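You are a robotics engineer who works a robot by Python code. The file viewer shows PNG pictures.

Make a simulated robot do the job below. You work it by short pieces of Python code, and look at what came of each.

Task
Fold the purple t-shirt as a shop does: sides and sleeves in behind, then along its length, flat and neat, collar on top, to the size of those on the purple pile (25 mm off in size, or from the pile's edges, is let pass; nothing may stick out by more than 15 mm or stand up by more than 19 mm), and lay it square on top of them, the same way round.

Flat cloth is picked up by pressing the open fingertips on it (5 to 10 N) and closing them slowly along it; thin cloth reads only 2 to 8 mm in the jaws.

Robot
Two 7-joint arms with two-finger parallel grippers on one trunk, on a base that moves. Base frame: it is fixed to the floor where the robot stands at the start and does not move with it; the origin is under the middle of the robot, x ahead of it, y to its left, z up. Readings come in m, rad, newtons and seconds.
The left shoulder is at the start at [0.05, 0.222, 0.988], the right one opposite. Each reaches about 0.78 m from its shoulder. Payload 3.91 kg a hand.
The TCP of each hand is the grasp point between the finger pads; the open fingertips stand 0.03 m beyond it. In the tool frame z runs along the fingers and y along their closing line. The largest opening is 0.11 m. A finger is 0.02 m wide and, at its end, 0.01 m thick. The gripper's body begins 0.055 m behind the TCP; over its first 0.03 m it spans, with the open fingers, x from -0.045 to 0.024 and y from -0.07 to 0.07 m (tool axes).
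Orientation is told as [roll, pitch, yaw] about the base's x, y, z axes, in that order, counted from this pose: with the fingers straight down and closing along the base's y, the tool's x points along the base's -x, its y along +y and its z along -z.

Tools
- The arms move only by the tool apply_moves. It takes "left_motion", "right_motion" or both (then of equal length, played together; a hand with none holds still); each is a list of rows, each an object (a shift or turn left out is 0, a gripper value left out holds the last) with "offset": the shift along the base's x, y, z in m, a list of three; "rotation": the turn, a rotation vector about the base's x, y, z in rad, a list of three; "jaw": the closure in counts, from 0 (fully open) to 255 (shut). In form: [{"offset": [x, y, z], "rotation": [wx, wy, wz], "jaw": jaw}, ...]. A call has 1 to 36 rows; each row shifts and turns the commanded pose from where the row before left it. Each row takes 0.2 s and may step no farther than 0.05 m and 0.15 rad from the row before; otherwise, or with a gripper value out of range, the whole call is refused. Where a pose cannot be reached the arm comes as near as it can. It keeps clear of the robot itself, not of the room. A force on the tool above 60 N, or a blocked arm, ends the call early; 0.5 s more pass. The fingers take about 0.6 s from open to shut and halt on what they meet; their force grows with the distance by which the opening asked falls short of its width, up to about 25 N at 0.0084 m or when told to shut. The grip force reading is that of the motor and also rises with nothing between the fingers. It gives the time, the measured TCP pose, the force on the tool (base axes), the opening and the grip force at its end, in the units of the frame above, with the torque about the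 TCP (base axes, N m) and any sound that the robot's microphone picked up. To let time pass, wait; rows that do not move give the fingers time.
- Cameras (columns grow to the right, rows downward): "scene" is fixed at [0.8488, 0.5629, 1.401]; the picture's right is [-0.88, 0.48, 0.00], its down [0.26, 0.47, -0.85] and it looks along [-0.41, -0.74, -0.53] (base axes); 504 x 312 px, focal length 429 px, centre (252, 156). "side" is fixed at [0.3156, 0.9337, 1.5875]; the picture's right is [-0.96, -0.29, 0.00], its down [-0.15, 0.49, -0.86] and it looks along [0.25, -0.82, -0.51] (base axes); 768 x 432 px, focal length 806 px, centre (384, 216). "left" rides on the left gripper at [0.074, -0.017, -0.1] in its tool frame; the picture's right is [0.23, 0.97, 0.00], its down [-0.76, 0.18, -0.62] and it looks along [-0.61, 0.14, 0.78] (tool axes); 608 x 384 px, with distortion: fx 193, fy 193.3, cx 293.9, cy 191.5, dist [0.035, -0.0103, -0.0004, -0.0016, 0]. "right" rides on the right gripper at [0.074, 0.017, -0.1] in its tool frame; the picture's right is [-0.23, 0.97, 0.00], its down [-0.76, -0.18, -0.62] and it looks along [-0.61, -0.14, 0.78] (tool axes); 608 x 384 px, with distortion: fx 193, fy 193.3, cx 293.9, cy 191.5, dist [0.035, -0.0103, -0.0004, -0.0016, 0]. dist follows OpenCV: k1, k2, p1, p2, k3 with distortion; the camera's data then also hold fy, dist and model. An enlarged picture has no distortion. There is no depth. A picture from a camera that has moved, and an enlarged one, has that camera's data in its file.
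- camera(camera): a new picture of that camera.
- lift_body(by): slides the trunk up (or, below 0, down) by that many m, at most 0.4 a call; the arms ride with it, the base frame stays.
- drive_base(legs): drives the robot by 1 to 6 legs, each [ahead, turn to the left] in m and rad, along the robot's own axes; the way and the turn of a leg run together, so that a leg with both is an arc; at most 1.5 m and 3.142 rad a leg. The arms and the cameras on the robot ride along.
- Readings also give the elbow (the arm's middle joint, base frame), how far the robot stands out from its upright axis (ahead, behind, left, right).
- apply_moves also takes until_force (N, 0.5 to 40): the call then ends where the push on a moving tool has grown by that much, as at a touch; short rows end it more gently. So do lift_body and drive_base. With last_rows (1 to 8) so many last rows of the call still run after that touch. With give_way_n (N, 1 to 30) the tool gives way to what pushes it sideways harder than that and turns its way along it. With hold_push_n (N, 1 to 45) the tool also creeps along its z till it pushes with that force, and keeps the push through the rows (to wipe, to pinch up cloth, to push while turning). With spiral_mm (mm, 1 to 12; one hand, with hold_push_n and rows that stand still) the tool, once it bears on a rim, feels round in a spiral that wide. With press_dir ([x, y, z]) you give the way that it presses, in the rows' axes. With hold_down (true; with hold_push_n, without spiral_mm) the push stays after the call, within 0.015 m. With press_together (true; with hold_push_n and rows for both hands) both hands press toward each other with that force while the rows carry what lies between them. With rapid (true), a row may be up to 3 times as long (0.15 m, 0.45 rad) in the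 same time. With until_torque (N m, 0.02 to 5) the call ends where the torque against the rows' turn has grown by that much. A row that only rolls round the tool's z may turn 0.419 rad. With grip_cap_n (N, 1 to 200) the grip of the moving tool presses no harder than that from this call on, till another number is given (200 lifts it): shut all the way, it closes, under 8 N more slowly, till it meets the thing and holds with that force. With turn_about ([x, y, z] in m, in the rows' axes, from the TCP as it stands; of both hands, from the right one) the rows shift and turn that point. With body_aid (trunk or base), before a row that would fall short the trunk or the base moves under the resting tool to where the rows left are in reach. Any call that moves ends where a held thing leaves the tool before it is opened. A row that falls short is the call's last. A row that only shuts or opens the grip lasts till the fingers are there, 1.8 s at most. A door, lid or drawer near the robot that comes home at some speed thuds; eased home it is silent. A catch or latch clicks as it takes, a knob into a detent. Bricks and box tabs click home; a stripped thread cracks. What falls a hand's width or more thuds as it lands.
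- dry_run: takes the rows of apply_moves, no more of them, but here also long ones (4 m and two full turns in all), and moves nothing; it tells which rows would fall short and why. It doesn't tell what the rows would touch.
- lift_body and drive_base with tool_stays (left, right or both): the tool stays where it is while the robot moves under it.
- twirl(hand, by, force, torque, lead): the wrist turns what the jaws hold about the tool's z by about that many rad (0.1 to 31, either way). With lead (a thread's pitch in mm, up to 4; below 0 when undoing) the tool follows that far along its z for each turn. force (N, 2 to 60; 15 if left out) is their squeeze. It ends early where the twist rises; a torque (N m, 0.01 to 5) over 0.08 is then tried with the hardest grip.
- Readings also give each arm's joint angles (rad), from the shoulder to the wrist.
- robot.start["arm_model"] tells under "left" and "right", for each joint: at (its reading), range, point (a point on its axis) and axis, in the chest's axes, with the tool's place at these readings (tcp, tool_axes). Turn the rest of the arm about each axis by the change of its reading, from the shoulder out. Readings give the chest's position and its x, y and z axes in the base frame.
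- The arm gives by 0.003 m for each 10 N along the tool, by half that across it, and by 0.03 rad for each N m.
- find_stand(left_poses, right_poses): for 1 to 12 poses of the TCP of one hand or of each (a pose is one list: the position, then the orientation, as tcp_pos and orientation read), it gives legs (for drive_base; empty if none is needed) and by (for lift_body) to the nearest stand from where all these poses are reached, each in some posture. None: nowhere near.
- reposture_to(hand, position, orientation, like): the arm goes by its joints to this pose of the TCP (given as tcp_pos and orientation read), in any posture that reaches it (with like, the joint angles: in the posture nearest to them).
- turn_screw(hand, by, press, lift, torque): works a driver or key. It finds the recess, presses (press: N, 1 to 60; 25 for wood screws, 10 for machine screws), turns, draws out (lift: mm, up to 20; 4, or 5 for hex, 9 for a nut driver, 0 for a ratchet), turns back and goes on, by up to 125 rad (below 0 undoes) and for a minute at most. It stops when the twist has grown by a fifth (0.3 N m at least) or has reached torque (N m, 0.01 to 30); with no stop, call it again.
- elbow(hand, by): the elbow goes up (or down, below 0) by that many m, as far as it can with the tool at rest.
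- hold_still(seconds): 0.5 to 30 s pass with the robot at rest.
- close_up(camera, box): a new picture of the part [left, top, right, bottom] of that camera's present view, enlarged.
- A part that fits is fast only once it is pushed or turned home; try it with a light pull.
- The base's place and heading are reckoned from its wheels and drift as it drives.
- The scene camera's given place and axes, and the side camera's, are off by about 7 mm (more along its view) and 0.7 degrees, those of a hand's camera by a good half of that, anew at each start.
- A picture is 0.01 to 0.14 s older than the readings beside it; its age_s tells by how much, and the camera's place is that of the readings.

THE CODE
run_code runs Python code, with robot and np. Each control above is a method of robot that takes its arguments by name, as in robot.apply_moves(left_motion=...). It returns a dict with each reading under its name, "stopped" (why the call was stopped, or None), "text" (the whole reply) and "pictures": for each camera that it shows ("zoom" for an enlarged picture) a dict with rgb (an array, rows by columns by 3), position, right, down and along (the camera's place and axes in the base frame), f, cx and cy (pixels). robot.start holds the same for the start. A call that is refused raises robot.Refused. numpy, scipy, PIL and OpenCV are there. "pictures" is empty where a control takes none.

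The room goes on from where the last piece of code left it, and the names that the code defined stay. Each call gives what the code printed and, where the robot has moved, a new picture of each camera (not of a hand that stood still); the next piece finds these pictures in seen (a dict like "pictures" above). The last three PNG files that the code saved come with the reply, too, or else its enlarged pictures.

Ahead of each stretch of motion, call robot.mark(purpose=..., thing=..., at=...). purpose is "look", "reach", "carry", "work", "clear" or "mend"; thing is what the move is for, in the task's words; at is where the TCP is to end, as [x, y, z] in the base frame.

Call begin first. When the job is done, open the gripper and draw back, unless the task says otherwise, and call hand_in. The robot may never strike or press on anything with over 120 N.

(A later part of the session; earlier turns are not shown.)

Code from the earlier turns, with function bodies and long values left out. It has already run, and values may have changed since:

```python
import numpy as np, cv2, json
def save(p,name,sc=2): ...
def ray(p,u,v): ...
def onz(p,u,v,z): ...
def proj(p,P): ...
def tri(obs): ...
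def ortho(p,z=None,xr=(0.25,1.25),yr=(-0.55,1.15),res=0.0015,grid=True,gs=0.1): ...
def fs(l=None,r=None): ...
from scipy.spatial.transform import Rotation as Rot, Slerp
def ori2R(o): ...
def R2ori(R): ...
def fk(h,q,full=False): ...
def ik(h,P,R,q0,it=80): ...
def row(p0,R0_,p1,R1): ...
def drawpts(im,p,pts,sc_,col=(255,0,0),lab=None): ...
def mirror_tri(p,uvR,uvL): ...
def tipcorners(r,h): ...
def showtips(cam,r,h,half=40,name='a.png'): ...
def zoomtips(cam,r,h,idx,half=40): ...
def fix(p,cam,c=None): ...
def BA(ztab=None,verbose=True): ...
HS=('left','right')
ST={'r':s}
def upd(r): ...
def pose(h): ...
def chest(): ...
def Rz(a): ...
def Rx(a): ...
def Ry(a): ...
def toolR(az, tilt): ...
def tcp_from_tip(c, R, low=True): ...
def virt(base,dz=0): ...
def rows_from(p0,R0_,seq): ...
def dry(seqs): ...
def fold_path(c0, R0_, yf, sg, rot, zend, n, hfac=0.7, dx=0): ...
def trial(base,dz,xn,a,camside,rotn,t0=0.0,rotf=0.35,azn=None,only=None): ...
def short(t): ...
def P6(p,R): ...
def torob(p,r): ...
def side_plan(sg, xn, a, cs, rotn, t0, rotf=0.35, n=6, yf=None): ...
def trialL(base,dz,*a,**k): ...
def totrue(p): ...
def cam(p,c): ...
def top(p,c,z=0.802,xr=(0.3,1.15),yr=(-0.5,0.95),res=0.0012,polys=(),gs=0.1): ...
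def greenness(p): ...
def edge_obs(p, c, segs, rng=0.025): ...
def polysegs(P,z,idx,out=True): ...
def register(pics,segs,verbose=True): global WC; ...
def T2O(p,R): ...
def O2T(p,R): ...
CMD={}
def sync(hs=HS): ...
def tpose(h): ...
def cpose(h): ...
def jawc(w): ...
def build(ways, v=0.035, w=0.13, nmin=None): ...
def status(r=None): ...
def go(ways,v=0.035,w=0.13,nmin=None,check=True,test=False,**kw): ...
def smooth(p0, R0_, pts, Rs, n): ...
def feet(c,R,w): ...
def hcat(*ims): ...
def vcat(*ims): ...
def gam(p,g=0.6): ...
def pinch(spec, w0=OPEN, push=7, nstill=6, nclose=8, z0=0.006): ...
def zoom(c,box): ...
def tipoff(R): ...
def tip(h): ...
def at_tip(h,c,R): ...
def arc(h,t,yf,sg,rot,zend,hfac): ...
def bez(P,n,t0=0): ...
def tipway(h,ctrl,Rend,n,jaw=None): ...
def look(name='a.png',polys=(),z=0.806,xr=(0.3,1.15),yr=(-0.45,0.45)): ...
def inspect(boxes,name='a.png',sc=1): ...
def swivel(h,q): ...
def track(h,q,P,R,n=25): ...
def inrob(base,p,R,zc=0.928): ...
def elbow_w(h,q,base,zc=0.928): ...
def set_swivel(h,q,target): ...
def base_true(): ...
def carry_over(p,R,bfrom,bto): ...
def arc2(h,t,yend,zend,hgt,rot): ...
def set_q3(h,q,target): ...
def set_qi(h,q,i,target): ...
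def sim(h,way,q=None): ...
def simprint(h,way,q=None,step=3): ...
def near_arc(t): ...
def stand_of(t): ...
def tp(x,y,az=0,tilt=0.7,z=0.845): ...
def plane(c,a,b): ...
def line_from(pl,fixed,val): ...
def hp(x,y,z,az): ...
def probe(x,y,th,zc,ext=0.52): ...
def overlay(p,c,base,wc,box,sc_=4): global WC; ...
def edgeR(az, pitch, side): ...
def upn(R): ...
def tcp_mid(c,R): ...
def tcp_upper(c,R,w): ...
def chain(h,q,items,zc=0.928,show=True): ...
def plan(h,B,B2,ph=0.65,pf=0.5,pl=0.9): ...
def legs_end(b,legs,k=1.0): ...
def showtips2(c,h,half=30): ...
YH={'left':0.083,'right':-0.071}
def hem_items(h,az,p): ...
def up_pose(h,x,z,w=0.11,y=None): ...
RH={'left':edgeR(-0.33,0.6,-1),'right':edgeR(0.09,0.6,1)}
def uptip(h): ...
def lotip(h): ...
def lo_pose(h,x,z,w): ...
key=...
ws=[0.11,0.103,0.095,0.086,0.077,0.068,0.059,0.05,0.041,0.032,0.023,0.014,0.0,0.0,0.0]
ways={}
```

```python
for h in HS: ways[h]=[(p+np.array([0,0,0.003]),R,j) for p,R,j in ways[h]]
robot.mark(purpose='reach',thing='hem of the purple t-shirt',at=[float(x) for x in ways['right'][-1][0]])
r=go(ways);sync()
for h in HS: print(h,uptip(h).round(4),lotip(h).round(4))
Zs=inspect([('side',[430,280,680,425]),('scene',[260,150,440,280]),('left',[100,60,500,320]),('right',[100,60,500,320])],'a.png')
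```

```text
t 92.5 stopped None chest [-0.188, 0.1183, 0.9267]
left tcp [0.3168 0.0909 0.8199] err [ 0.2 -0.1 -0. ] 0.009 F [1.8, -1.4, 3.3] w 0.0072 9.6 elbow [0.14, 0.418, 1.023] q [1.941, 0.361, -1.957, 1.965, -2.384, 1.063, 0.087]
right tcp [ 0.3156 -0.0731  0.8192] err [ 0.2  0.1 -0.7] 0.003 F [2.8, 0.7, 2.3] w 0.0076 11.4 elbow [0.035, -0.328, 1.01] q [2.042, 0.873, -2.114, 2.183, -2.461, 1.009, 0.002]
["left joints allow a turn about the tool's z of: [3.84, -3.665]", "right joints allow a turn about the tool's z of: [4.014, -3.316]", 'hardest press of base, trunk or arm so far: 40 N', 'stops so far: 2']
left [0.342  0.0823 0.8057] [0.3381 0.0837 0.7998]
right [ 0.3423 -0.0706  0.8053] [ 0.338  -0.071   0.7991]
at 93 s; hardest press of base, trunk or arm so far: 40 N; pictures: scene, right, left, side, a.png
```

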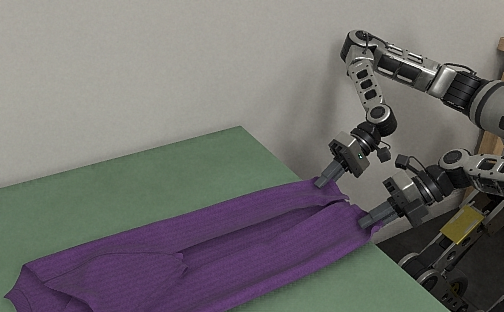

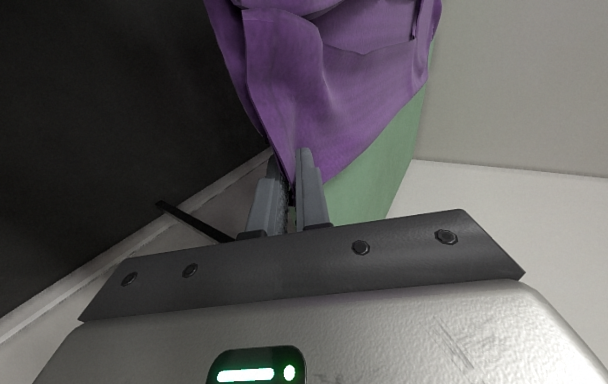

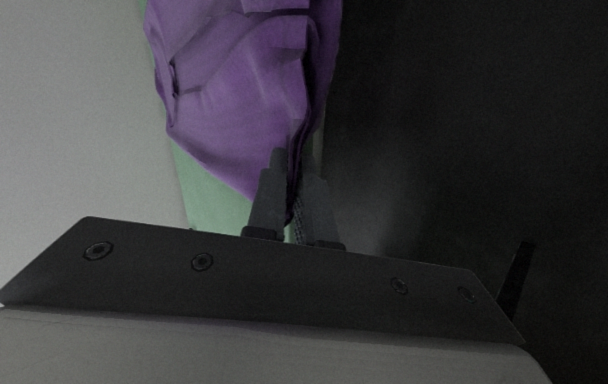

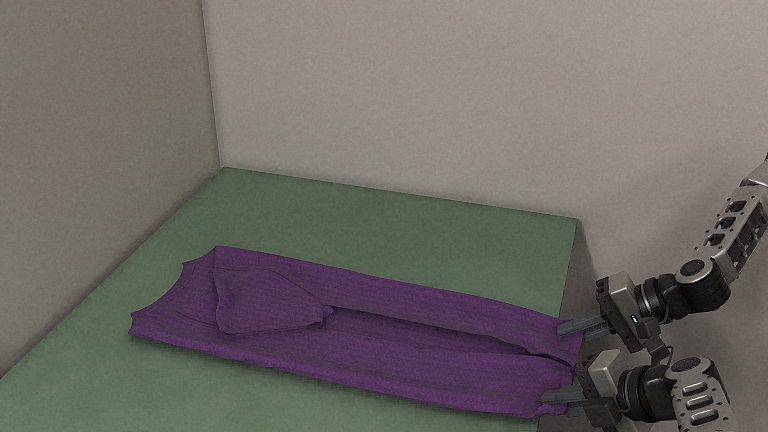

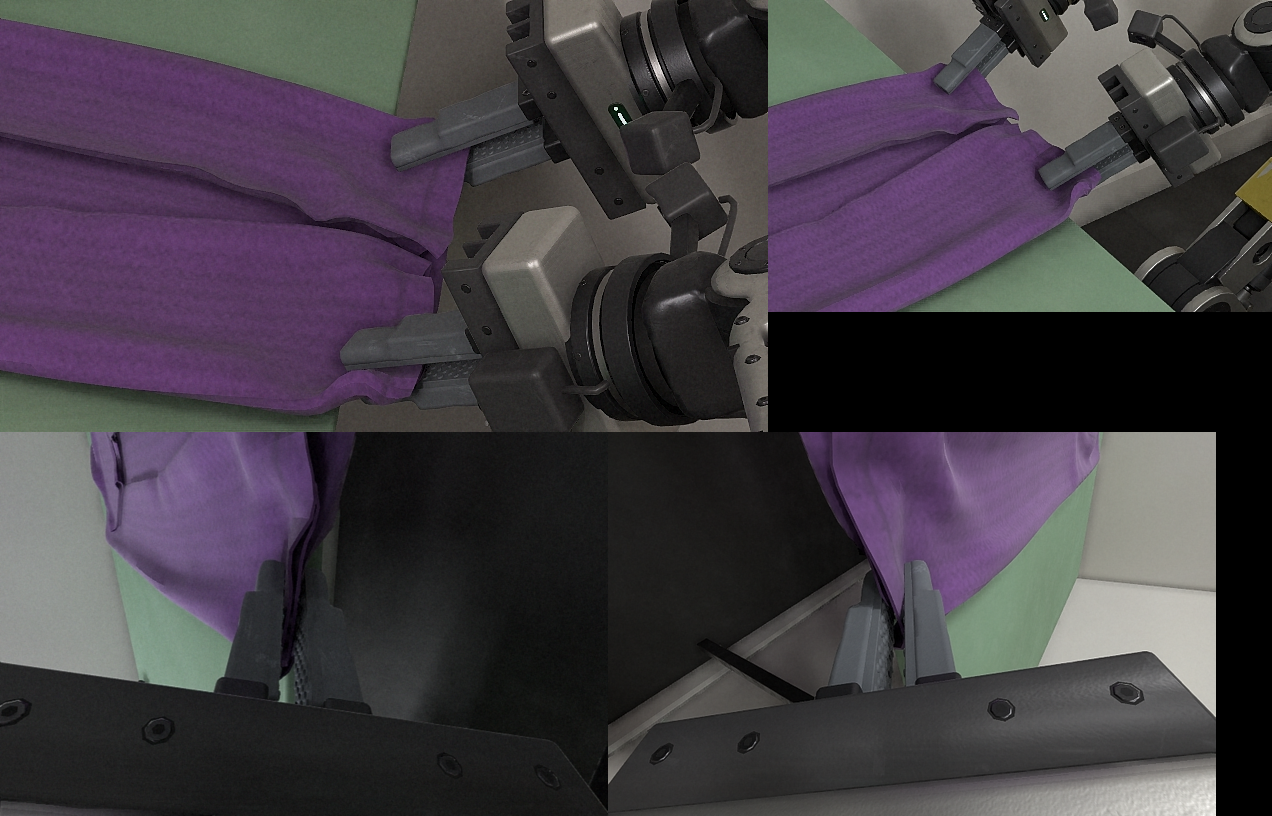

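```python
am=robot.start['arm_model']
for j in am['right']['joints'] if isinstance(am['right'],dict) and 'joints' in am['right'] else []: print(j)
print({k:(v if k!='joints' else None) for k,v in am['right'].items()} if isinstance(am['right'],dict) else am['right'])
print(base_true())
```

```text
{'at': [2.74959, 0.55746, -1.95407, 1.62682, -0.59027, 1.83853, -2.13227], 'range': [[-1.15192, 2.96706], [-0.40143, 2.56563], [-2.56563, 2.56563], [0.03491, 2.51327], [-2.86234, 2.86234], [-2.00713, 2.00713], [-3.00197, 3.00197]], 'point': [[0.05, -0.1578, 0.0], [0.05, -0.2222, 0.0], [0.079, -0.2695, 0.07], [0.1572, -0.3639, 0.2396], [0.2116, -0.2984, 0.2801], [0.3123, -0.1387, 0.3322], [0.3123, -0.1386, 0.2772]], 'axis': [[0.0, -1.0, 0.0], [0.9241, 0.0, -0.3821], [0.3243, -0.529, 0.7842], [-0.7815, 0.3173, 0.5372], [0.514, 0.8155, 0.266], [-0.8461, 0.533, 0.0008], [0.0002, 0.0017, -1.0]], 'slides': [False, False, False, False, False, False, False], 'tcp': [0.3123, -0.1384, 0.1422], 'tool_axes': [[-1.0, 0.0007, -0.0002], [0.0007, 1.0, 0.0017], [0.0002, 0.0017, -1.0]]}
(array([-0.19015385,  0.10859767, -0.0210573 ]), np.float64(0.9267))
at 93 s; hardest press of base, trunk or arm so far: 40 N; pictures: none, as the robot has not moved
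```

```python
AZ={'left':-0.33,'right':0.09};SD={'left':-1,'right':1}
def tipc(h):
    p,R=tpose(h);return p+0.03*R[:,2]
def eway(h,pts,pitches,n,azs=None,p0=None,R0=None):
    # fingertip Bezier from the present pose
    p0=tipc(h) if p0 is None else p0;R0=tpose(h)[1] if R0 is None else R0
    Rs=[edgeR(AZ[h] if azs is None else azs[i],pt,SD[h]) for i,pt in enumerate(pitches)]
    return [(tcp_mid(c,R),R) for c,R in smooth(p0,R0,pts,Rs,n)]
for xe,ze,pt in [(0.17,1.11,1.0),(0.17,1.11,1.25),(0.13,1.085,1.25),(0.21,1.13,0.9)]:
    ways={h:eway(h,[(0.25,tipc(h)[1],0.86),(xe,tipc(h)[1],ze)],[pt],18) for h in HS}
    print(xe,ze,pt);go(ways,test=True)
    for h in HS: simprint(h,ways[h],step=6)
```

```text
0.17 1.11 1.0
18 rows: every row is in reach
   [ 2.11  0.38 -1.83  2.05 -2.01  1.16 -0.03] e0.0001 elbow [0.112 0.417 1.069] sw 25 rob [0.3  0.31 0.14]
   [ 2.33  0.38 -1.58  1.92 -1.48  1.37 -0.27] e0.0001 elbow [0.072 0.416 1.123] sw 27 rob [0.26 0.31 0.2 ]
   [ 2.53  0.25 -1.41  1.45 -1.15  1.71 -0.53] e0.0001 elbow [0.031 0.38  1.169] sw 29 rob [0.22 0.28 0.24]
   [ 2.28  0.93 -2.04  2.29 -2.03  1.12 -0.18] e0.0001 elbow [ 0.002 -0.346  1.044] sw 17 rob [ 0.2  -0.45  0.12]
   [ 2.56  0.92 -1.84  2.16 -1.41  1.38 -0.45] e0.0001 elbow [-0.038 -0.342  1.088] sw 15 rob [ 0.16 -0.45  0.16]
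   [ 2.74  0.73 -1.69  1.69 -1.05  1.75 -0.67] e0.0001 elbow [-0.056 -0.301  1.142] sw 14 rob [ 0.14 -0.41  0.21]
0.17 1.11 1.25
18 rows: every row is in reach
   [ 2.12  0.37 -1.81  1.99 -1.88  1.16 -0.12] e0.0001 elbow [0.111 0.414 1.072] sw 25 rob [0.29 0.31 0.15]
   [ 2.31  0.33 -1.57  1.75 -1.31  1.45 -0.41] e0.0002 elbow [0.079 0.402 1.121] sw 24 rob [0.26 0.3  0.19]
   [ 2.5   0.12 -1.43  1.16 -1.01  1.89 -0.66] e0.0001 elbow [0.04  0.343 1.167] sw 25 rob [0.23 0.24 0.24]
   [ 2.29  0.91 -2.03  2.23 -1.89  1.13 -0.26] e0.0001 elbow [ 0.004 -0.341  1.051] sw 18 rob [ 0.2  -0.45  0.12]
   [ 2.54  0.85 -1.84  2.   -1.25  1.47 -0.56] e0.0002 elbow [-0.025 -0.327  1.098] sw 15 rob [ 0.17 -0.43  0.17]
   [ 2.69  0.61 -1.73  1.45 -0.92  1.92 -0.76] e0.0001 elbow [-0.033 -0.272  1.154] sw 15 rob [ 0.16 -0.38  0.23]
0.13 1.085 1.25
18 rows: every row is in reach
   [ 2.12  0.37 -1.81  2.01 -1.89  1.16 -0.1 ] e0.0001 elbow [0.111 0.414 1.072] sw 25 rob [0.29 0.31 0.14]
   [ 2.32  0.34 -1.56  1.84 -1.32  1.44 -0.34] e0.0001 elbow [0.077 0.405 1.122] sw 26 rob [0.26 0.3  0.2 ]
   [ 2.51  0.19 -1.39  1.4  -0.95  1.83 -0.49] e0.0001 elbow [0.038 0.364 1.167] sw 28 rob [0.22 0.26 0.24]
   [ 2.29  0.91 -2.04  2.25 -1.9   1.13 -0.25] e0.0001 elbow [ 0.003 -0.342  1.05 ] sw 18 rob [ 0.2  -0.45  0.12]
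   [ 2.55  0.88 -1.83  2.09 -1.25  1.46 -0.51] e0.0001 elbow [-0.032 -0.335  1.093] sw 15 rob [ 0.17 -0.44  0.17]
   [ 2.73  0.71 -1.71  1.67 -0.86  1.88 -0.63] e0.0001 elbow [-0.051 -0.297  1.144] sw 15 rob [ 0.15 -0.4   0.22]
0.21 1.13 0.9
18 rows: every row is in reach
   [ 2.11  0.38 -1.83  2.06 -2.05  1.16 -0.  ] e0.0001 elbow [0.112 0.418 1.068] sw 25 rob [0.3  0.32 0.14]
   [ 2.33  0.39 -1.6   1.91 -1.55  1.34 -0.28] e0.0001 elbow [0.072 0.419 1.121] sw 26 rob [0.26 0.32 0.19]
   [ 2.52  0.24 -1.44  1.37 -1.25  1.65 -0.62] e0.0001 elbow [0.035 0.378 1.167] sw 26 rob [0.22 0.27 0.24]
   [ 2.27  0.94 -2.04  2.3  -2.07  1.12 -0.16] e0.0001 elbow [ 0.003 -0.347  1.043] sw 17 rob [ 0.2  -0.45  0.12]
   [ 2.55  0.91 -1.84  2.14 -1.48  1.34 -0.46] e0.0002 elbow [-0.035 -0.34   1.087] sw 15 rob [ 0.16 -0.45  0.16]
   [ 2.71  0.7  -1.71  1.61 -1.16  1.68 -0.74] e0.0001 elbow [-0.046 -0.293  1.144] sw 14 rob [ 0.15 -0.4   0.22]
at 93 s; hardest press of base, trunk or arm so far: 40 N; pictures: scene, side
```

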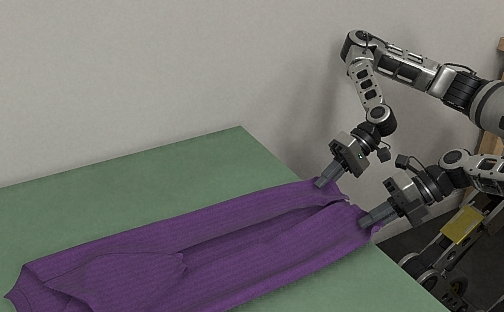

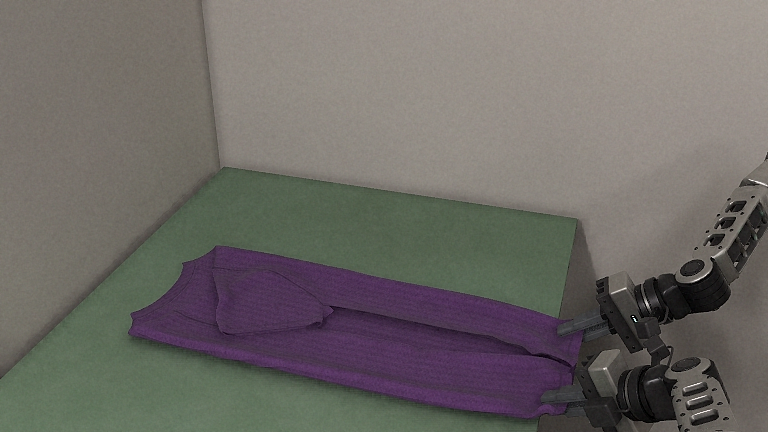

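```python
def Rp(h,pitch): return Rot.from_rotvec([0,pitch-0.6,0]).as_matrix()@RH[h]
def yway(h,pts,pitches,n,p0=None,R0=None):
    p0=tipc(h) if p0 is None else np.array(p0);R0=tpose(h)[1] if R0 is None else R0
    return [(tcp_mid(c,R),R) for c,R in smooth(p0,R0,pts,[Rp(h,pt) for pt in pitches],n)]
b,zc=base_true()
for dx,pend in [(0.2,1.6),(0.25,1.8),(0.3,2.0)]:
  print('drive',dx,'end pitch',pend)
  for h in HS:
    y=tipc(h)[1]-0.005;b2=b+np.array([dx,-0.02*dx,0])
    def it(n,bb,x,z,pt): R=Rp(h,pt);return (n,bb,tcp_mid([x,y,z],R),R)
    q=chain(h,np.array(ST['r'][h+'_joint angles']),[it('a',b,0.25,0.9,0.72),it('drag',b,0.165,1.075,0.95),it('drove',b2,0.165+dx,1.075,0.95),it('mid',b2,0.52,0.96,(0.95+pend)/2),it('down',b2,0.585,0.84,pend),it('rel',b2,0.62,0.84,pend)])
```

```text
drive 0.2 end pitch 1.6
  a         [ 2.2   0.4  -1.73  2.12 -1.9   1.22  0.01] e0.000 marg 0.39 elbow [0.1  0.42 1.09] sw 26
  drag      [ 2.47  0.35 -1.39  1.7  -1.21  1.55 -0.33] e0.000 marg 0.46 elbow [0.04 0.41 1.15] sw 27
  drove     [ 2.47  0.36 -1.39  1.7  -1.21  1.55 -0.33] e0.000 marg 0.45 elbow [0.24 0.41 1.15] sw 26
  mid       [ 2.09  0.24 -1.55  1.23 -1.23  1.49 -0.72] e0.000 marg 0.51 elbow [0.32 0.37 1.07] sw 10
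  down      [ 1.81 -0.07 -1.61  0.49 -1.15  1.64 -1.13] e0.000 marg 0.33 elbow [0.35 0.28 1.  ] sw 6
  rel       [ 1.8  -0.11 -1.63  0.36 -1.14  1.64 -1.21] e0.022 marg 0.29 elbow [0.35 0.27 0.99] sw 7
  a         [ 2.41  1.   -1.97  2.36 -1.86  1.2  -0.23] e0.000 marg 0.15 elbow [-0.03 -0.36  1.05] sw 15
  drag      [ 2.74  0.85 -1.71  1.9  -1.09  1.65 -0.58] e0.000 marg 0.23 elbow [-0.06 -0.33  1.12] sw 12
  drove     [ 2.74  0.84 -1.7   1.9  -1.09  1.64 -0.57] e0.000 marg 0.23 elbow [ 0.14 -0.33  1.12] sw 13
  mid       [ 2.31  0.6  -1.88  1.42 -1.15  1.53 -0.87] e0.000 marg 0.48 elbow [ 0.25 -0.27  1.1 ] sw 17
  down      [ 1.95  0.31 -1.94  0.82 -1.06  1.64 -1.18] e0.000 marg 0.36 elbow [ 0.32 -0.2   1.03] sw 21
  rel       [ 1.83  0.01 -1.95  0.16 -1.08  1.79 -1.48] e0.000 marg 0.12 elbow [ 0.35 -0.11  1.  ] sw 22
drive 0.25 end pitch 1.8
  a         [ 2.2   0.4  -1.73  2.12 -1.9   1.22  0.01] e0.000 marg 0.39 elbow [0.1  0.42 1.09] sw 26
  drag      [ 2.47  0.35 -1.39  1.7  -1.21  1.55 -0.33] e0.000 marg 0.46 elbow [0.04 0.41 1.15] sw 27
  drove     [ 2.47  0.36 -1.39  1.71 -1.21  1.55 -0.33] e0.000 marg 0.45 elbow [0.29 0.41 1.15] sw 26
  mid       [ 2.11  0.28 -1.52  1.37 -1.14  1.54 -0.61] e0.000 marg 0.47 elbow [0.36 0.38 1.08] sw 10
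  down      [ 1.8  -0.   -1.6   0.63 -1.03  1.75 -0.99] e0.000 marg 0.26 elbow [0.4  0.3  0.99] sw 5
  rel       [ 1.79 -0.12 -1.6   0.36 -1.06  1.81 -1.14] e0.014 marg 0.20 elbow [0.4  0.26 0.99] sw 5
  a         [ 2.41  1.   -1.97  2.36 -1.86  1.2  -0.23] e0.000 marg 0.15 elbow [-0.03 -0.36  1.05] sw 15
  drag      [ 2.74  0.85 -1.71  1.9  -1.09  1.65 -0.58] e0.000 marg 0.23 elbow [-0.06 -0.33  1.12] sw 12
  drove     [ 2.74  0.84 -1.7   1.89 -1.09  1.64 -0.57] e0.000 marg 0.23 elbow [ 0.19 -0.33  1.12] sw 13
  mid       [ 2.36  0.65 -1.87  1.54 -1.06  1.61 -0.8 ] e0.000 marg 0.40 elbow [ 0.28 -0.29  1.1 ] sw 16
  down      [ 1.97  0.34 -1.96  0.89 -0.95  1.79 -1.12] e0.000 marg 0.22 elbow [ 0.37 -0.21  1.03] sw 21
  rel       [ 1.88  0.14 -1.97  0.46 -0.98  1.89 -1.32] e0.000 marg 0.11 elbow [ 0.39 -0.15  1.01] sw 23
drive 0.3 end pitch 2.0
  a         [ 2.2   0.4  -1.73  2.12 -1.9   1.22  0.01] e0.000 marg 0.39 elbow [0.1  0.42 1.09] sw 26
  drag      [ 2.47  0.35 -1.39  1.7  -1.21  1.55 -0.33] e0.000 marg 0.46 elbow [0.04 0.41 1.15] sw 27
  drove     [ 2.47  0.37 -1.39  1.71 -1.2   1.56 -0.33] e0.000 marg 0.45 elbow [0.34 0.41 1.15] sw 26
  mid       [ 2.13  0.32 -1.49  1.49 -1.03  1.57 -0.49] e0.000 marg 0.44 elbow [0.41 0.39 1.08] sw 10
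  down      [ 1.77  0.06 -1.59  0.79 -0.9   1.82 -0.84] e0.000 marg 0.19 elbow [0.46 0.32 0.99] sw 4
  rel       [ 1.79 -0.22 -1.93  0.18 -0.67  1.98 -1.16] e0.002 marg 0.03 elbow [0.44 0.23 0.98] sw 23
  a         [ 2.41  1.   -1.97  2.36 -1.86  1.2  -0.23] e0.000 marg 0.15 elbow [-0.03 -0.36  1.05] sw 15
  drag      [ 2.74  0.85 -1.71  1.9  -1.09  1.65 -0.58] e0.000 marg 0.23 elbow [-0.06 -0.33  1.12] sw 12
  drove     [ 2.74  0.84 -1.7   1.89 -1.09  1.64 -0.57] e0.000 marg 0.23 elbow [ 0.24 -0.33  1.12] sw 13
  mid       [ 2.41  0.7  -1.86  1.65 -0.95  1.68 -0.72] e0.000 marg 0.33 elbow [ 0.32 -0.3   1.1 ] sw 15
  down      [ 1.97  0.38 -1.98  0.99 -0.84  1.9  -1.04] e0.000 marg 0.10 elbow [ 0.42 -0.22  1.03] sw 22
  rel       [ 1.92  0.21 -2.09  0.64 -0.79  1.98 -1.22] e0.000 marg 0.03 elbow [ 0.43 -0.17  1.02] sw 29
at 93 s; hardest press of base, trunk or arm so far: 40 N; pictures: none, as the robot has not moved
```

```python
ways={h:yway(h,[(0.235,tipc(h)[1],0.85),(0.165,tipc(h)[1],1.075)],[0.95],22) for h in HS}
robot.mark(purpose='work',thing='fold the purple t-shirt along its length',at=[float(x) for x in ways['right'][-1][0]])
r=go(ways)
look('b.png')
```

```text
NOT MOVED 22 left hand would fall short: row 19, 20, 21, 22 (row 19: the arm would meet the robot's body; short by 0.003 m and 0.0 rad; the last pose is in reach with the trunk moved by -0.05 m; with body_aid the robot looks for a place from which the rows are in reach)
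at 93 s; hardest press of base, trunk or arm so far: 40 N; pictures: scene, side, b.png
```

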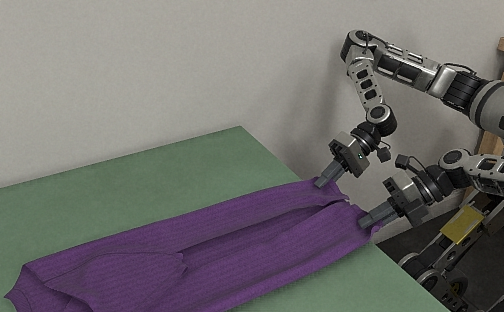

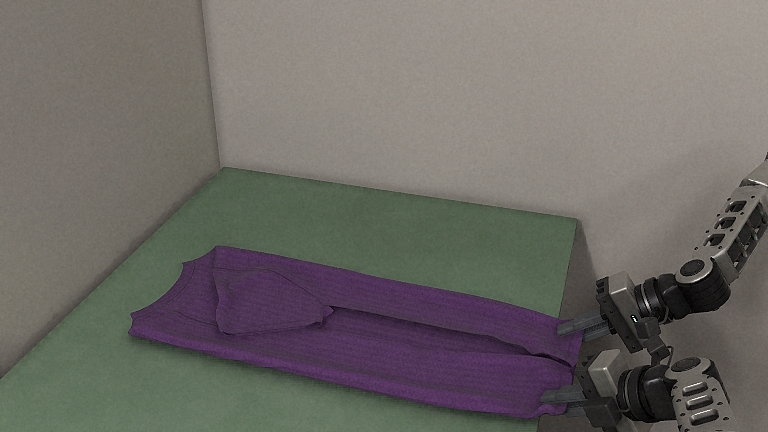

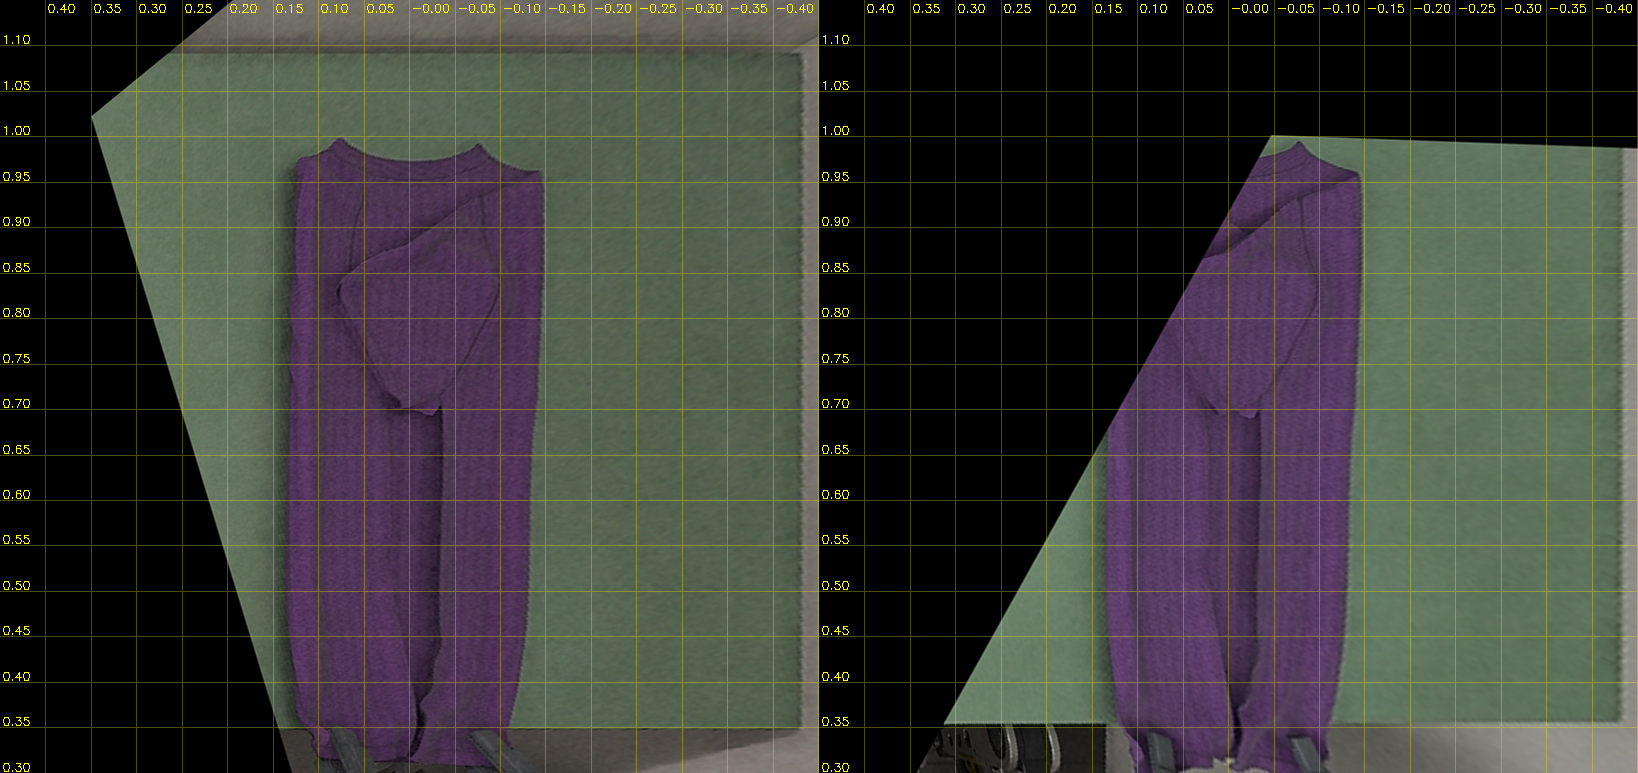

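```python
for xe,ze,pt in [(0.165,1.075,1.15),(0.18,1.09,1.1),(0.17,1.11,1.1),(0.19,1.125,1.1),(0.2,1.10,1.0)]:
    ways={h:yway(h,[(0.24,tipc(h)[1],0.85),(xe,tipc(h)[1],ze)],[pt],22) for h in HS}
    print(xe,ze,pt,'free',round(np.hypot(0.35-xe,ze-0.8),3));go(ways,test=True)
    for h in HS: simprint(h,ways[h],step=30)
```

```text
0.165 1.075 1.15 free 0.331
22 rows: every row is in reach
   [ 2.43  0.32 -1.39  1.54 -1.06  1.63 -0.4 ] e0.0001 elbow [0.051 0.401 1.148] sw 21 rob [0.23 0.3  0.22]
   [ 2.69  0.76 -1.72  1.71 -0.97  1.76 -0.64] e0.0001 elbow [-0.045 -0.307  1.132] sw 13 rob [ 0.15 -0.41  0.21]
0.18 1.09 1.1 free 0.336
22 rows: every row is in reach
   [ 2.45  0.31 -1.4   1.48 -1.1   1.64 -0.46] e0.0001 elbow [0.049 0.397 1.152] sw 21 rob [0.23 0.29 0.22]
   [ 2.69  0.73 -1.72  1.66 -1.01  1.75 -0.67] e0.0001 elbow [-0.043 -0.301  1.136] sw 13 rob [ 0.16 -0.41  0.21]
0.17 1.11 1.1 free 0.358
22 rows: every row is in reach
   [ 2.48  0.28 -1.38  1.42 -1.07  1.68 -0.47] e0.0001 elbow [0.041 0.39  1.159] sw 22 rob [0.23 0.29 0.23]
   [ 2.72  0.71 -1.7   1.6  -0.99  1.8  -0.69] e0.0001 elbow [-0.048 -0.295  1.144] sw 12 rob [ 0.15 -0.4   0.22]
0.19 1.125 1.1 free 0.362
22 rows: every row is in reach
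   [ 2.48  0.24 -1.4   1.29 -1.09  1.71 -0.55] e0.0001 elbow [0.043 0.379 1.161] sw 20 rob [0.23 0.27 0.23]
   [ 2.7   0.65 -1.71  1.48 -1.01  1.81 -0.76] e0.0001 elbow [-0.038 -0.281  1.15 ] sw 13 rob [ 0.16 -0.39  0.22]
0.2 1.1 1.0 free 0.335
22 rows: every row is in reach
   [ 2.46  0.31 -1.42  1.47 -1.18  1.6  -0.49] e0.0001 elbow [0.047 0.397 1.153] sw 22 rob [0.23 0.29 0.23]
   [ 2.68  0.73 -1.72  1.66 -1.1   1.69 -0.69] e0.0001 elbow [-0.042 -0.301  1.136] sw 13 rob [ 0.16 -0.41  0.21]
at 93 s; hardest press of base, trunk or arm so far: 40 N; pictures: scene, side
```

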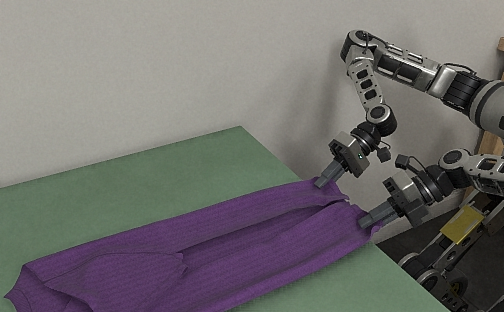

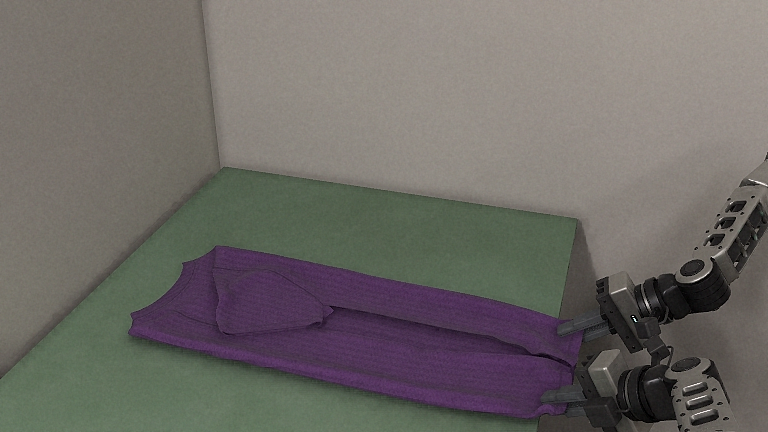

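```python
ways={h:yway(h,[(0.24,tipc(h)[1],0.85),(0.18,tipc(h)[1],1.09)],[1.1],22) for h in HS}
robot.mark(purpose='work',thing='fold the purple t-shirt along its length',at=[float(x) for x in ways['right'][-1][0]])
r=go(ways)
look('b.png')
```

```text
t 97.4 stopped None chest [-0.1876, 0.1181, 0.9261]
left tcp [0.1671 0.0912 1.1123] err [-0.5  0.2 -3.8] 0.005 F [-0.1, -1.3, -2.1] w 0.0061 6.3 elbow [0.055, 0.4051, 1.1501] q [2.442, 0.309, -1.4, 1.491, -1.098, 1.635, -0.445]
right tcp [ 0.1659 -0.0722  1.1136] err [-0.5  0.8 -3.1] 0.009 F [0.3, 0.5, -1.2] w 0.0065 8.4 elbow [-0.043, -0.293, 1.134] q [2.676, 0.733, -1.702, 1.665, -1.012, 1.754, -0.665]
["left joints allow a turn about the tool's z of: [2.618, -3.84]", "right joints allow a turn about the tool's z of: [3.665, -2.443]", 'hardest press of base, trunk or arm so far: 40 N', 'stops so far: 2']
at 98 s; hardest press of base, trunk or arm so far: 40 N; pictures: scene, right, left, side, b.png
```

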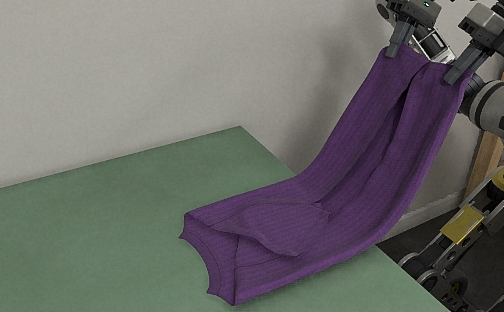

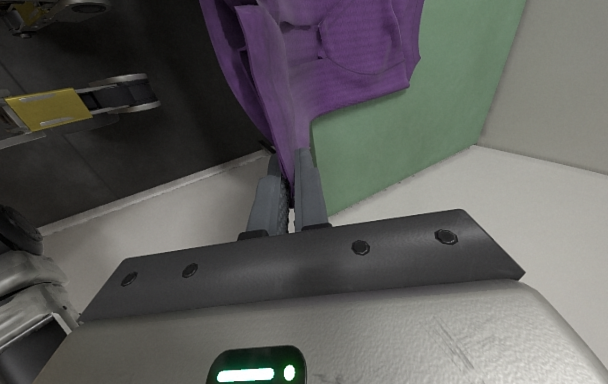

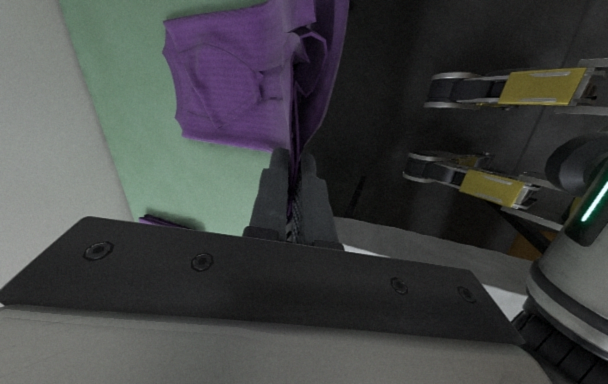

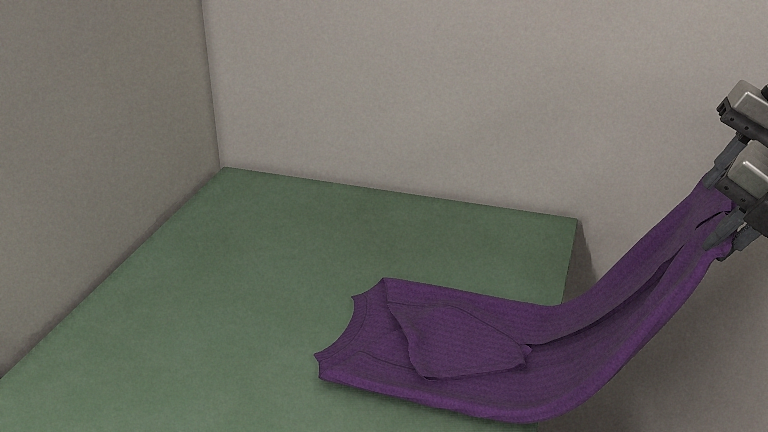

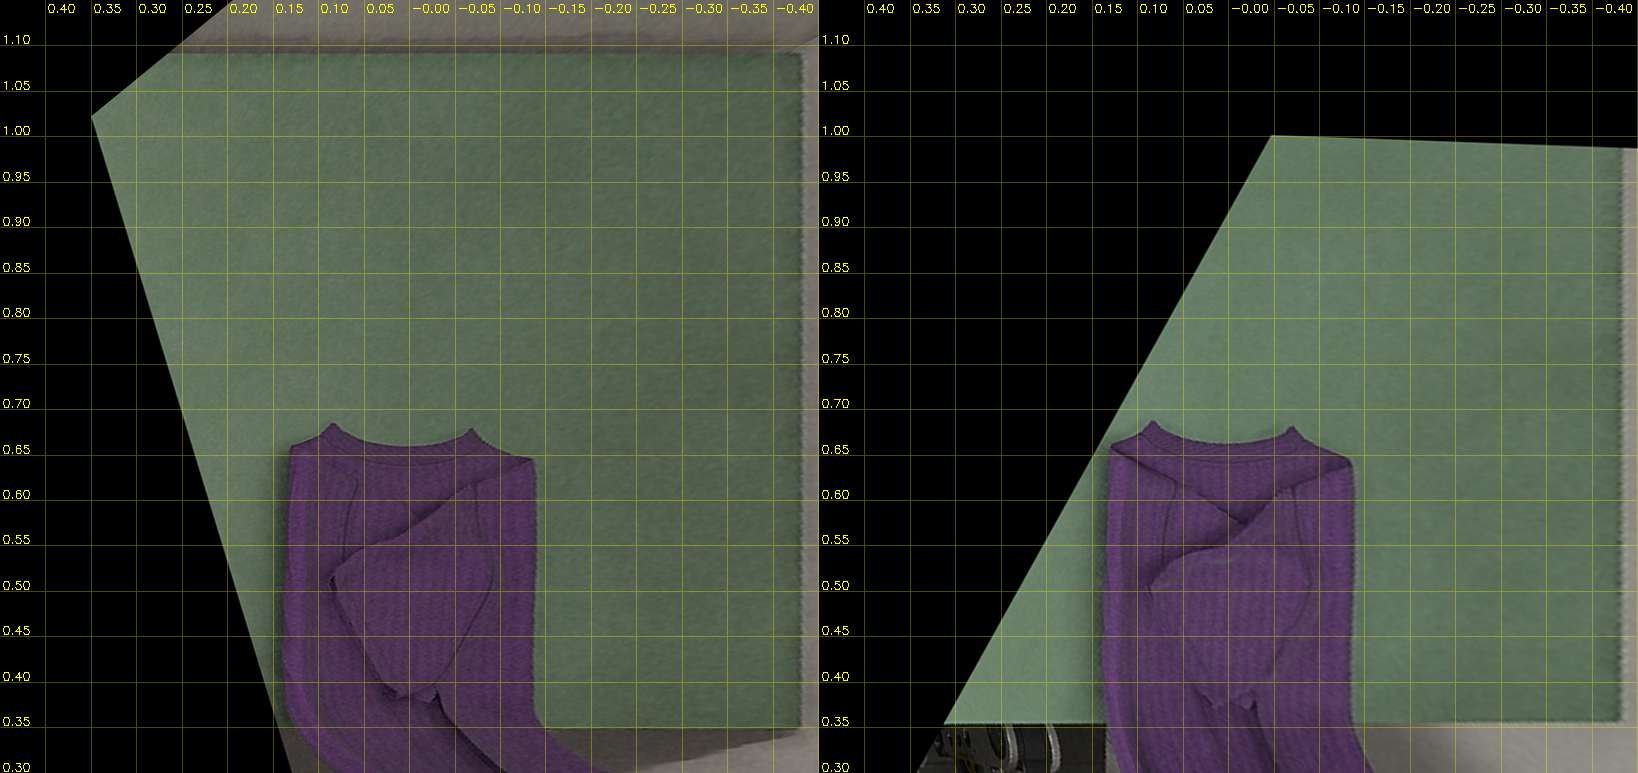

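```python
Zs=inspect([('side',[640,120,768,300]),('scene',[360,0,504,120]),('left',[200,110,400,260]),('right',[200,110,400,260])],'a.png')
print(ST['r']['text'])
```

```text
time_s: 97.4
left_tcp_pos: [0.169, 0.097, 1.1123]
left_orientation: [-0.489, 0.157, 1.271]
left_force: [-0.1, -1.3, -2.1]
left_wrist_torque: [0.06, -0.3, 0.01]
left_gripper_width: 0.0061
left_gripper_force: 6.3
left_joint angles: [2.442, 0.309, -1.4, 1.491, -1.098, 1.635, -0.445]
left_elbow: [0.055, 0.4051, 1.1501]
right_tcp_pos: [0.1661, -0.0664, 1.1136]
right_orientation: [0.464, 0.044, -1.501]
right_force: [0.3, 0.5, -1.2]
right_wrist_torque: [0.31, -0.23, 0.05]
right_gripper_width: 0.0065
right_gripper_force: 8.4
right_joint angles: [2.676, 0.733, -1.702, 1.665, -1.012, 1.754, -0.665]
right_elbow: [-0.043, -0.293, 1.134]
left joints allow a turn about the tool's z of: [2.618, -3.84]
right joints allow a turn about the tool's z of: [3.665, -2.443]
trunk travel left (down, up): [-0.169, 0.314]
robot x, y, heading: [-0.1872, 0.1154, -0.03]
stands out: [0.39, 0.29, 0.36, 0.47]
chest position: [-0.1876, 0.1181, 0.9261]
chest axes: [[0.9995, -0.032, -0.0001], [0.032, 0.9995, 0.0], [0.0001, 0.0, 1.0]]
hardest press of base, trunk or arm so far: 40 N
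stops so far: 2
at 98 s; hardest press of base, trunk or arm so far: 40 N; pictures: a.png
```

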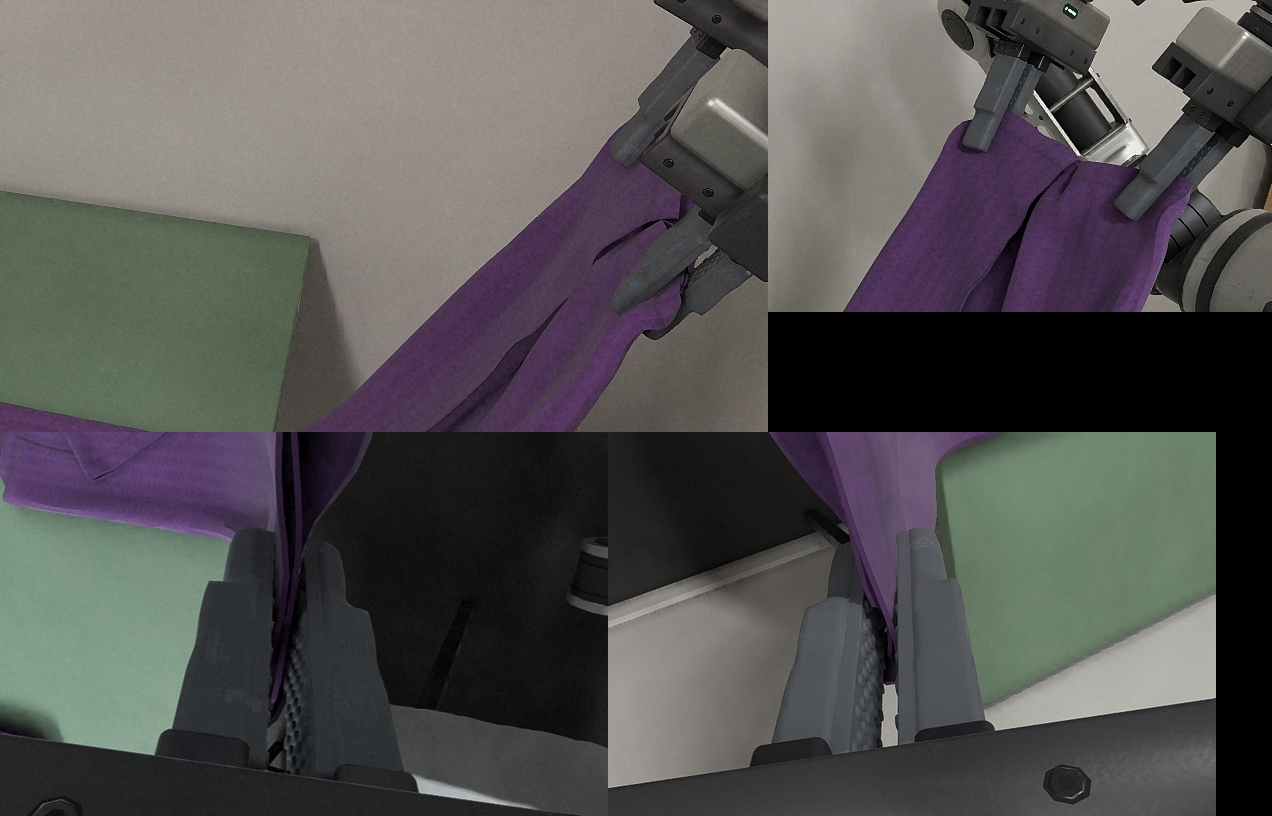

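```python
ways={}
for h in HS:
    p,R=cpose(h);ways[h]=[(p+np.array([-0.012,0,0.020])*t,R) for t in (0.5,1)]
robot.mark(purpose='work',thing='fold the purple t-shirt along its length',at=[float(x) for x in ways['right'][-1][0]])
r=go(ways)
look('b.png',xr=(0.2,0.8),yr=(-0.25,0.25))
```

```text
t 98.7 stopped None chest [-0.1876, 0.1182, 0.9261]
left tcp [0.1548 0.0916 1.1317] err [-0.8  0.6 -4.4] 0.005 F [0.8, -0.5, -1.7] w 0.0061 6.5 elbow [0.047, 0.399, 1.158] q [2.478, 0.29, -1.375, 1.44, -1.073, 1.681, -0.45]
right tcp [ 0.1534 -0.0723  1.134 ] err [-1.   0.8 -2.7] 0.007 F [1.8, 0.8, -0.6] w 0.0065 8.7 elbow [-0.048, -0.288, 1.141] q [2.705, 0.71, -1.677, 1.611, -0.988, 1.808, -0.672]
["left joints allow a turn about the tool's z of: [0.698, -3.665]", "right joints allow a turn about the tool's z of: [3.665, -2.443]", 'hardest press of base, trunk or arm so far: 40 N', 'stops so far: 2']
at 99 s; hardest press of base, trunk or arm so far: 40 N; pictures: scene, right, left, side, b.png
```

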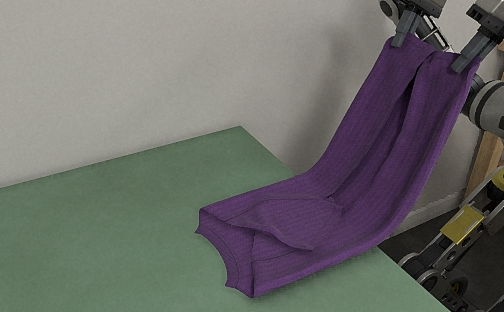

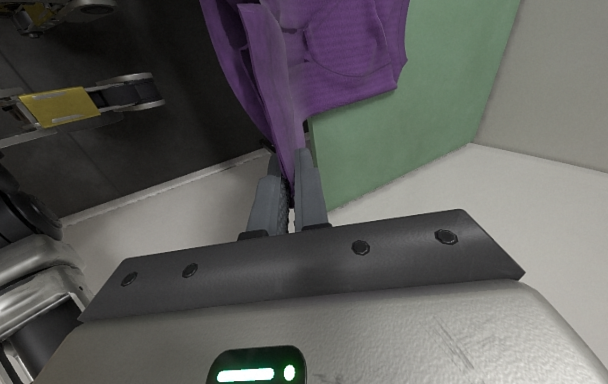

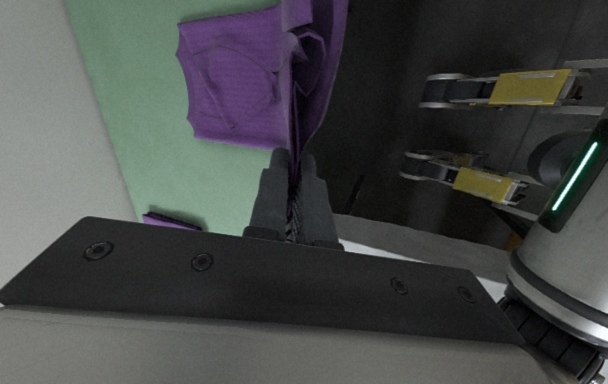

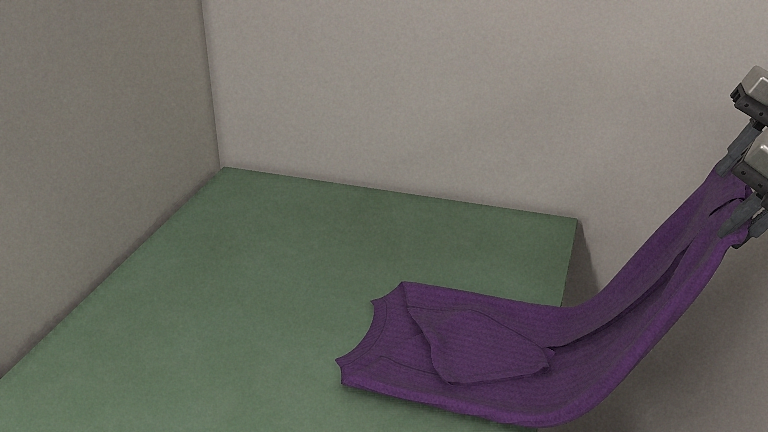

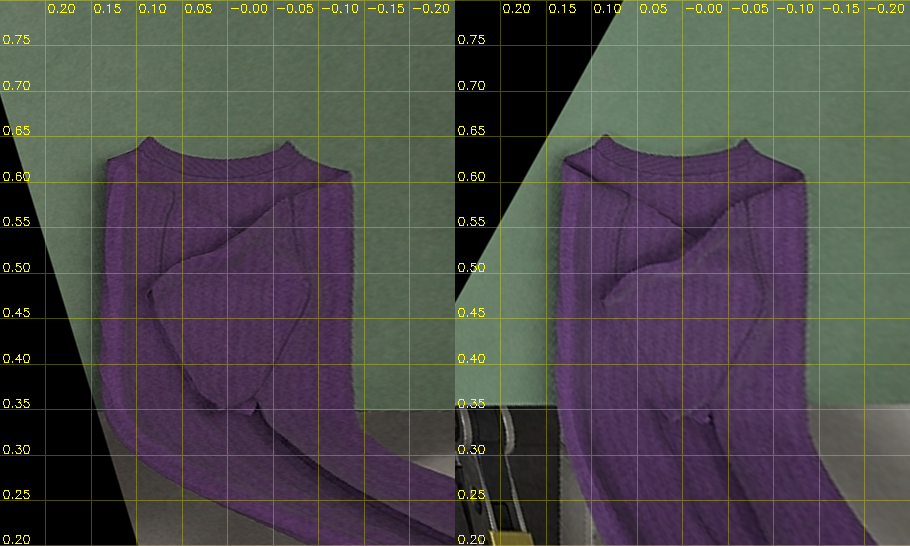

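```python
robot.mark(purpose='work',thing='fold the purple t-shirt along its length',at=[0.403,-0.078,1.134])
cm={h:CMD[h] for h in HS};m0={h:pose(h) for h in HS}
r=upd(robot.drive_base(legs=[[0.25,0.0]]));sync();status();print(base_true())
look('b.png',xr=(0.2,0.8),yr=(-0.25,0.25))
```

```text
t 101.4 stopped None chest [0.0575, 0.109, 0.9273]
left tcp [0.4    0.0859 1.1317] err [0. 0. 0.] 0.0 F [-2.0, -1.0, -0.8] w 0.0061 6.3 elbow [0.292, 0.391, 1.159] q [2.477, 0.291, -1.375, 1.445, -1.073, 1.677, -0.447]
right tcp [ 0.4002 -0.0781  1.1337] err [0. 0. 0.] 0.0 F [1.5, 0.8, -0.7] w 0.0065 8.8 elbow [0.196, -0.296, 1.144] q [2.721, 0.71, -1.707, 1.613, -0.976, 1.794, -0.681]
['hardest press of base, trunk or arm so far: 40 N', 'stops so far: 2']
(array([ 0.05543325,  0.10198585, -0.01795574]), np.float64(0.9273))
at 103 s; hardest press of base, trunk or arm so far: 40 N; pictures: scene, right, left, side, b.png
```

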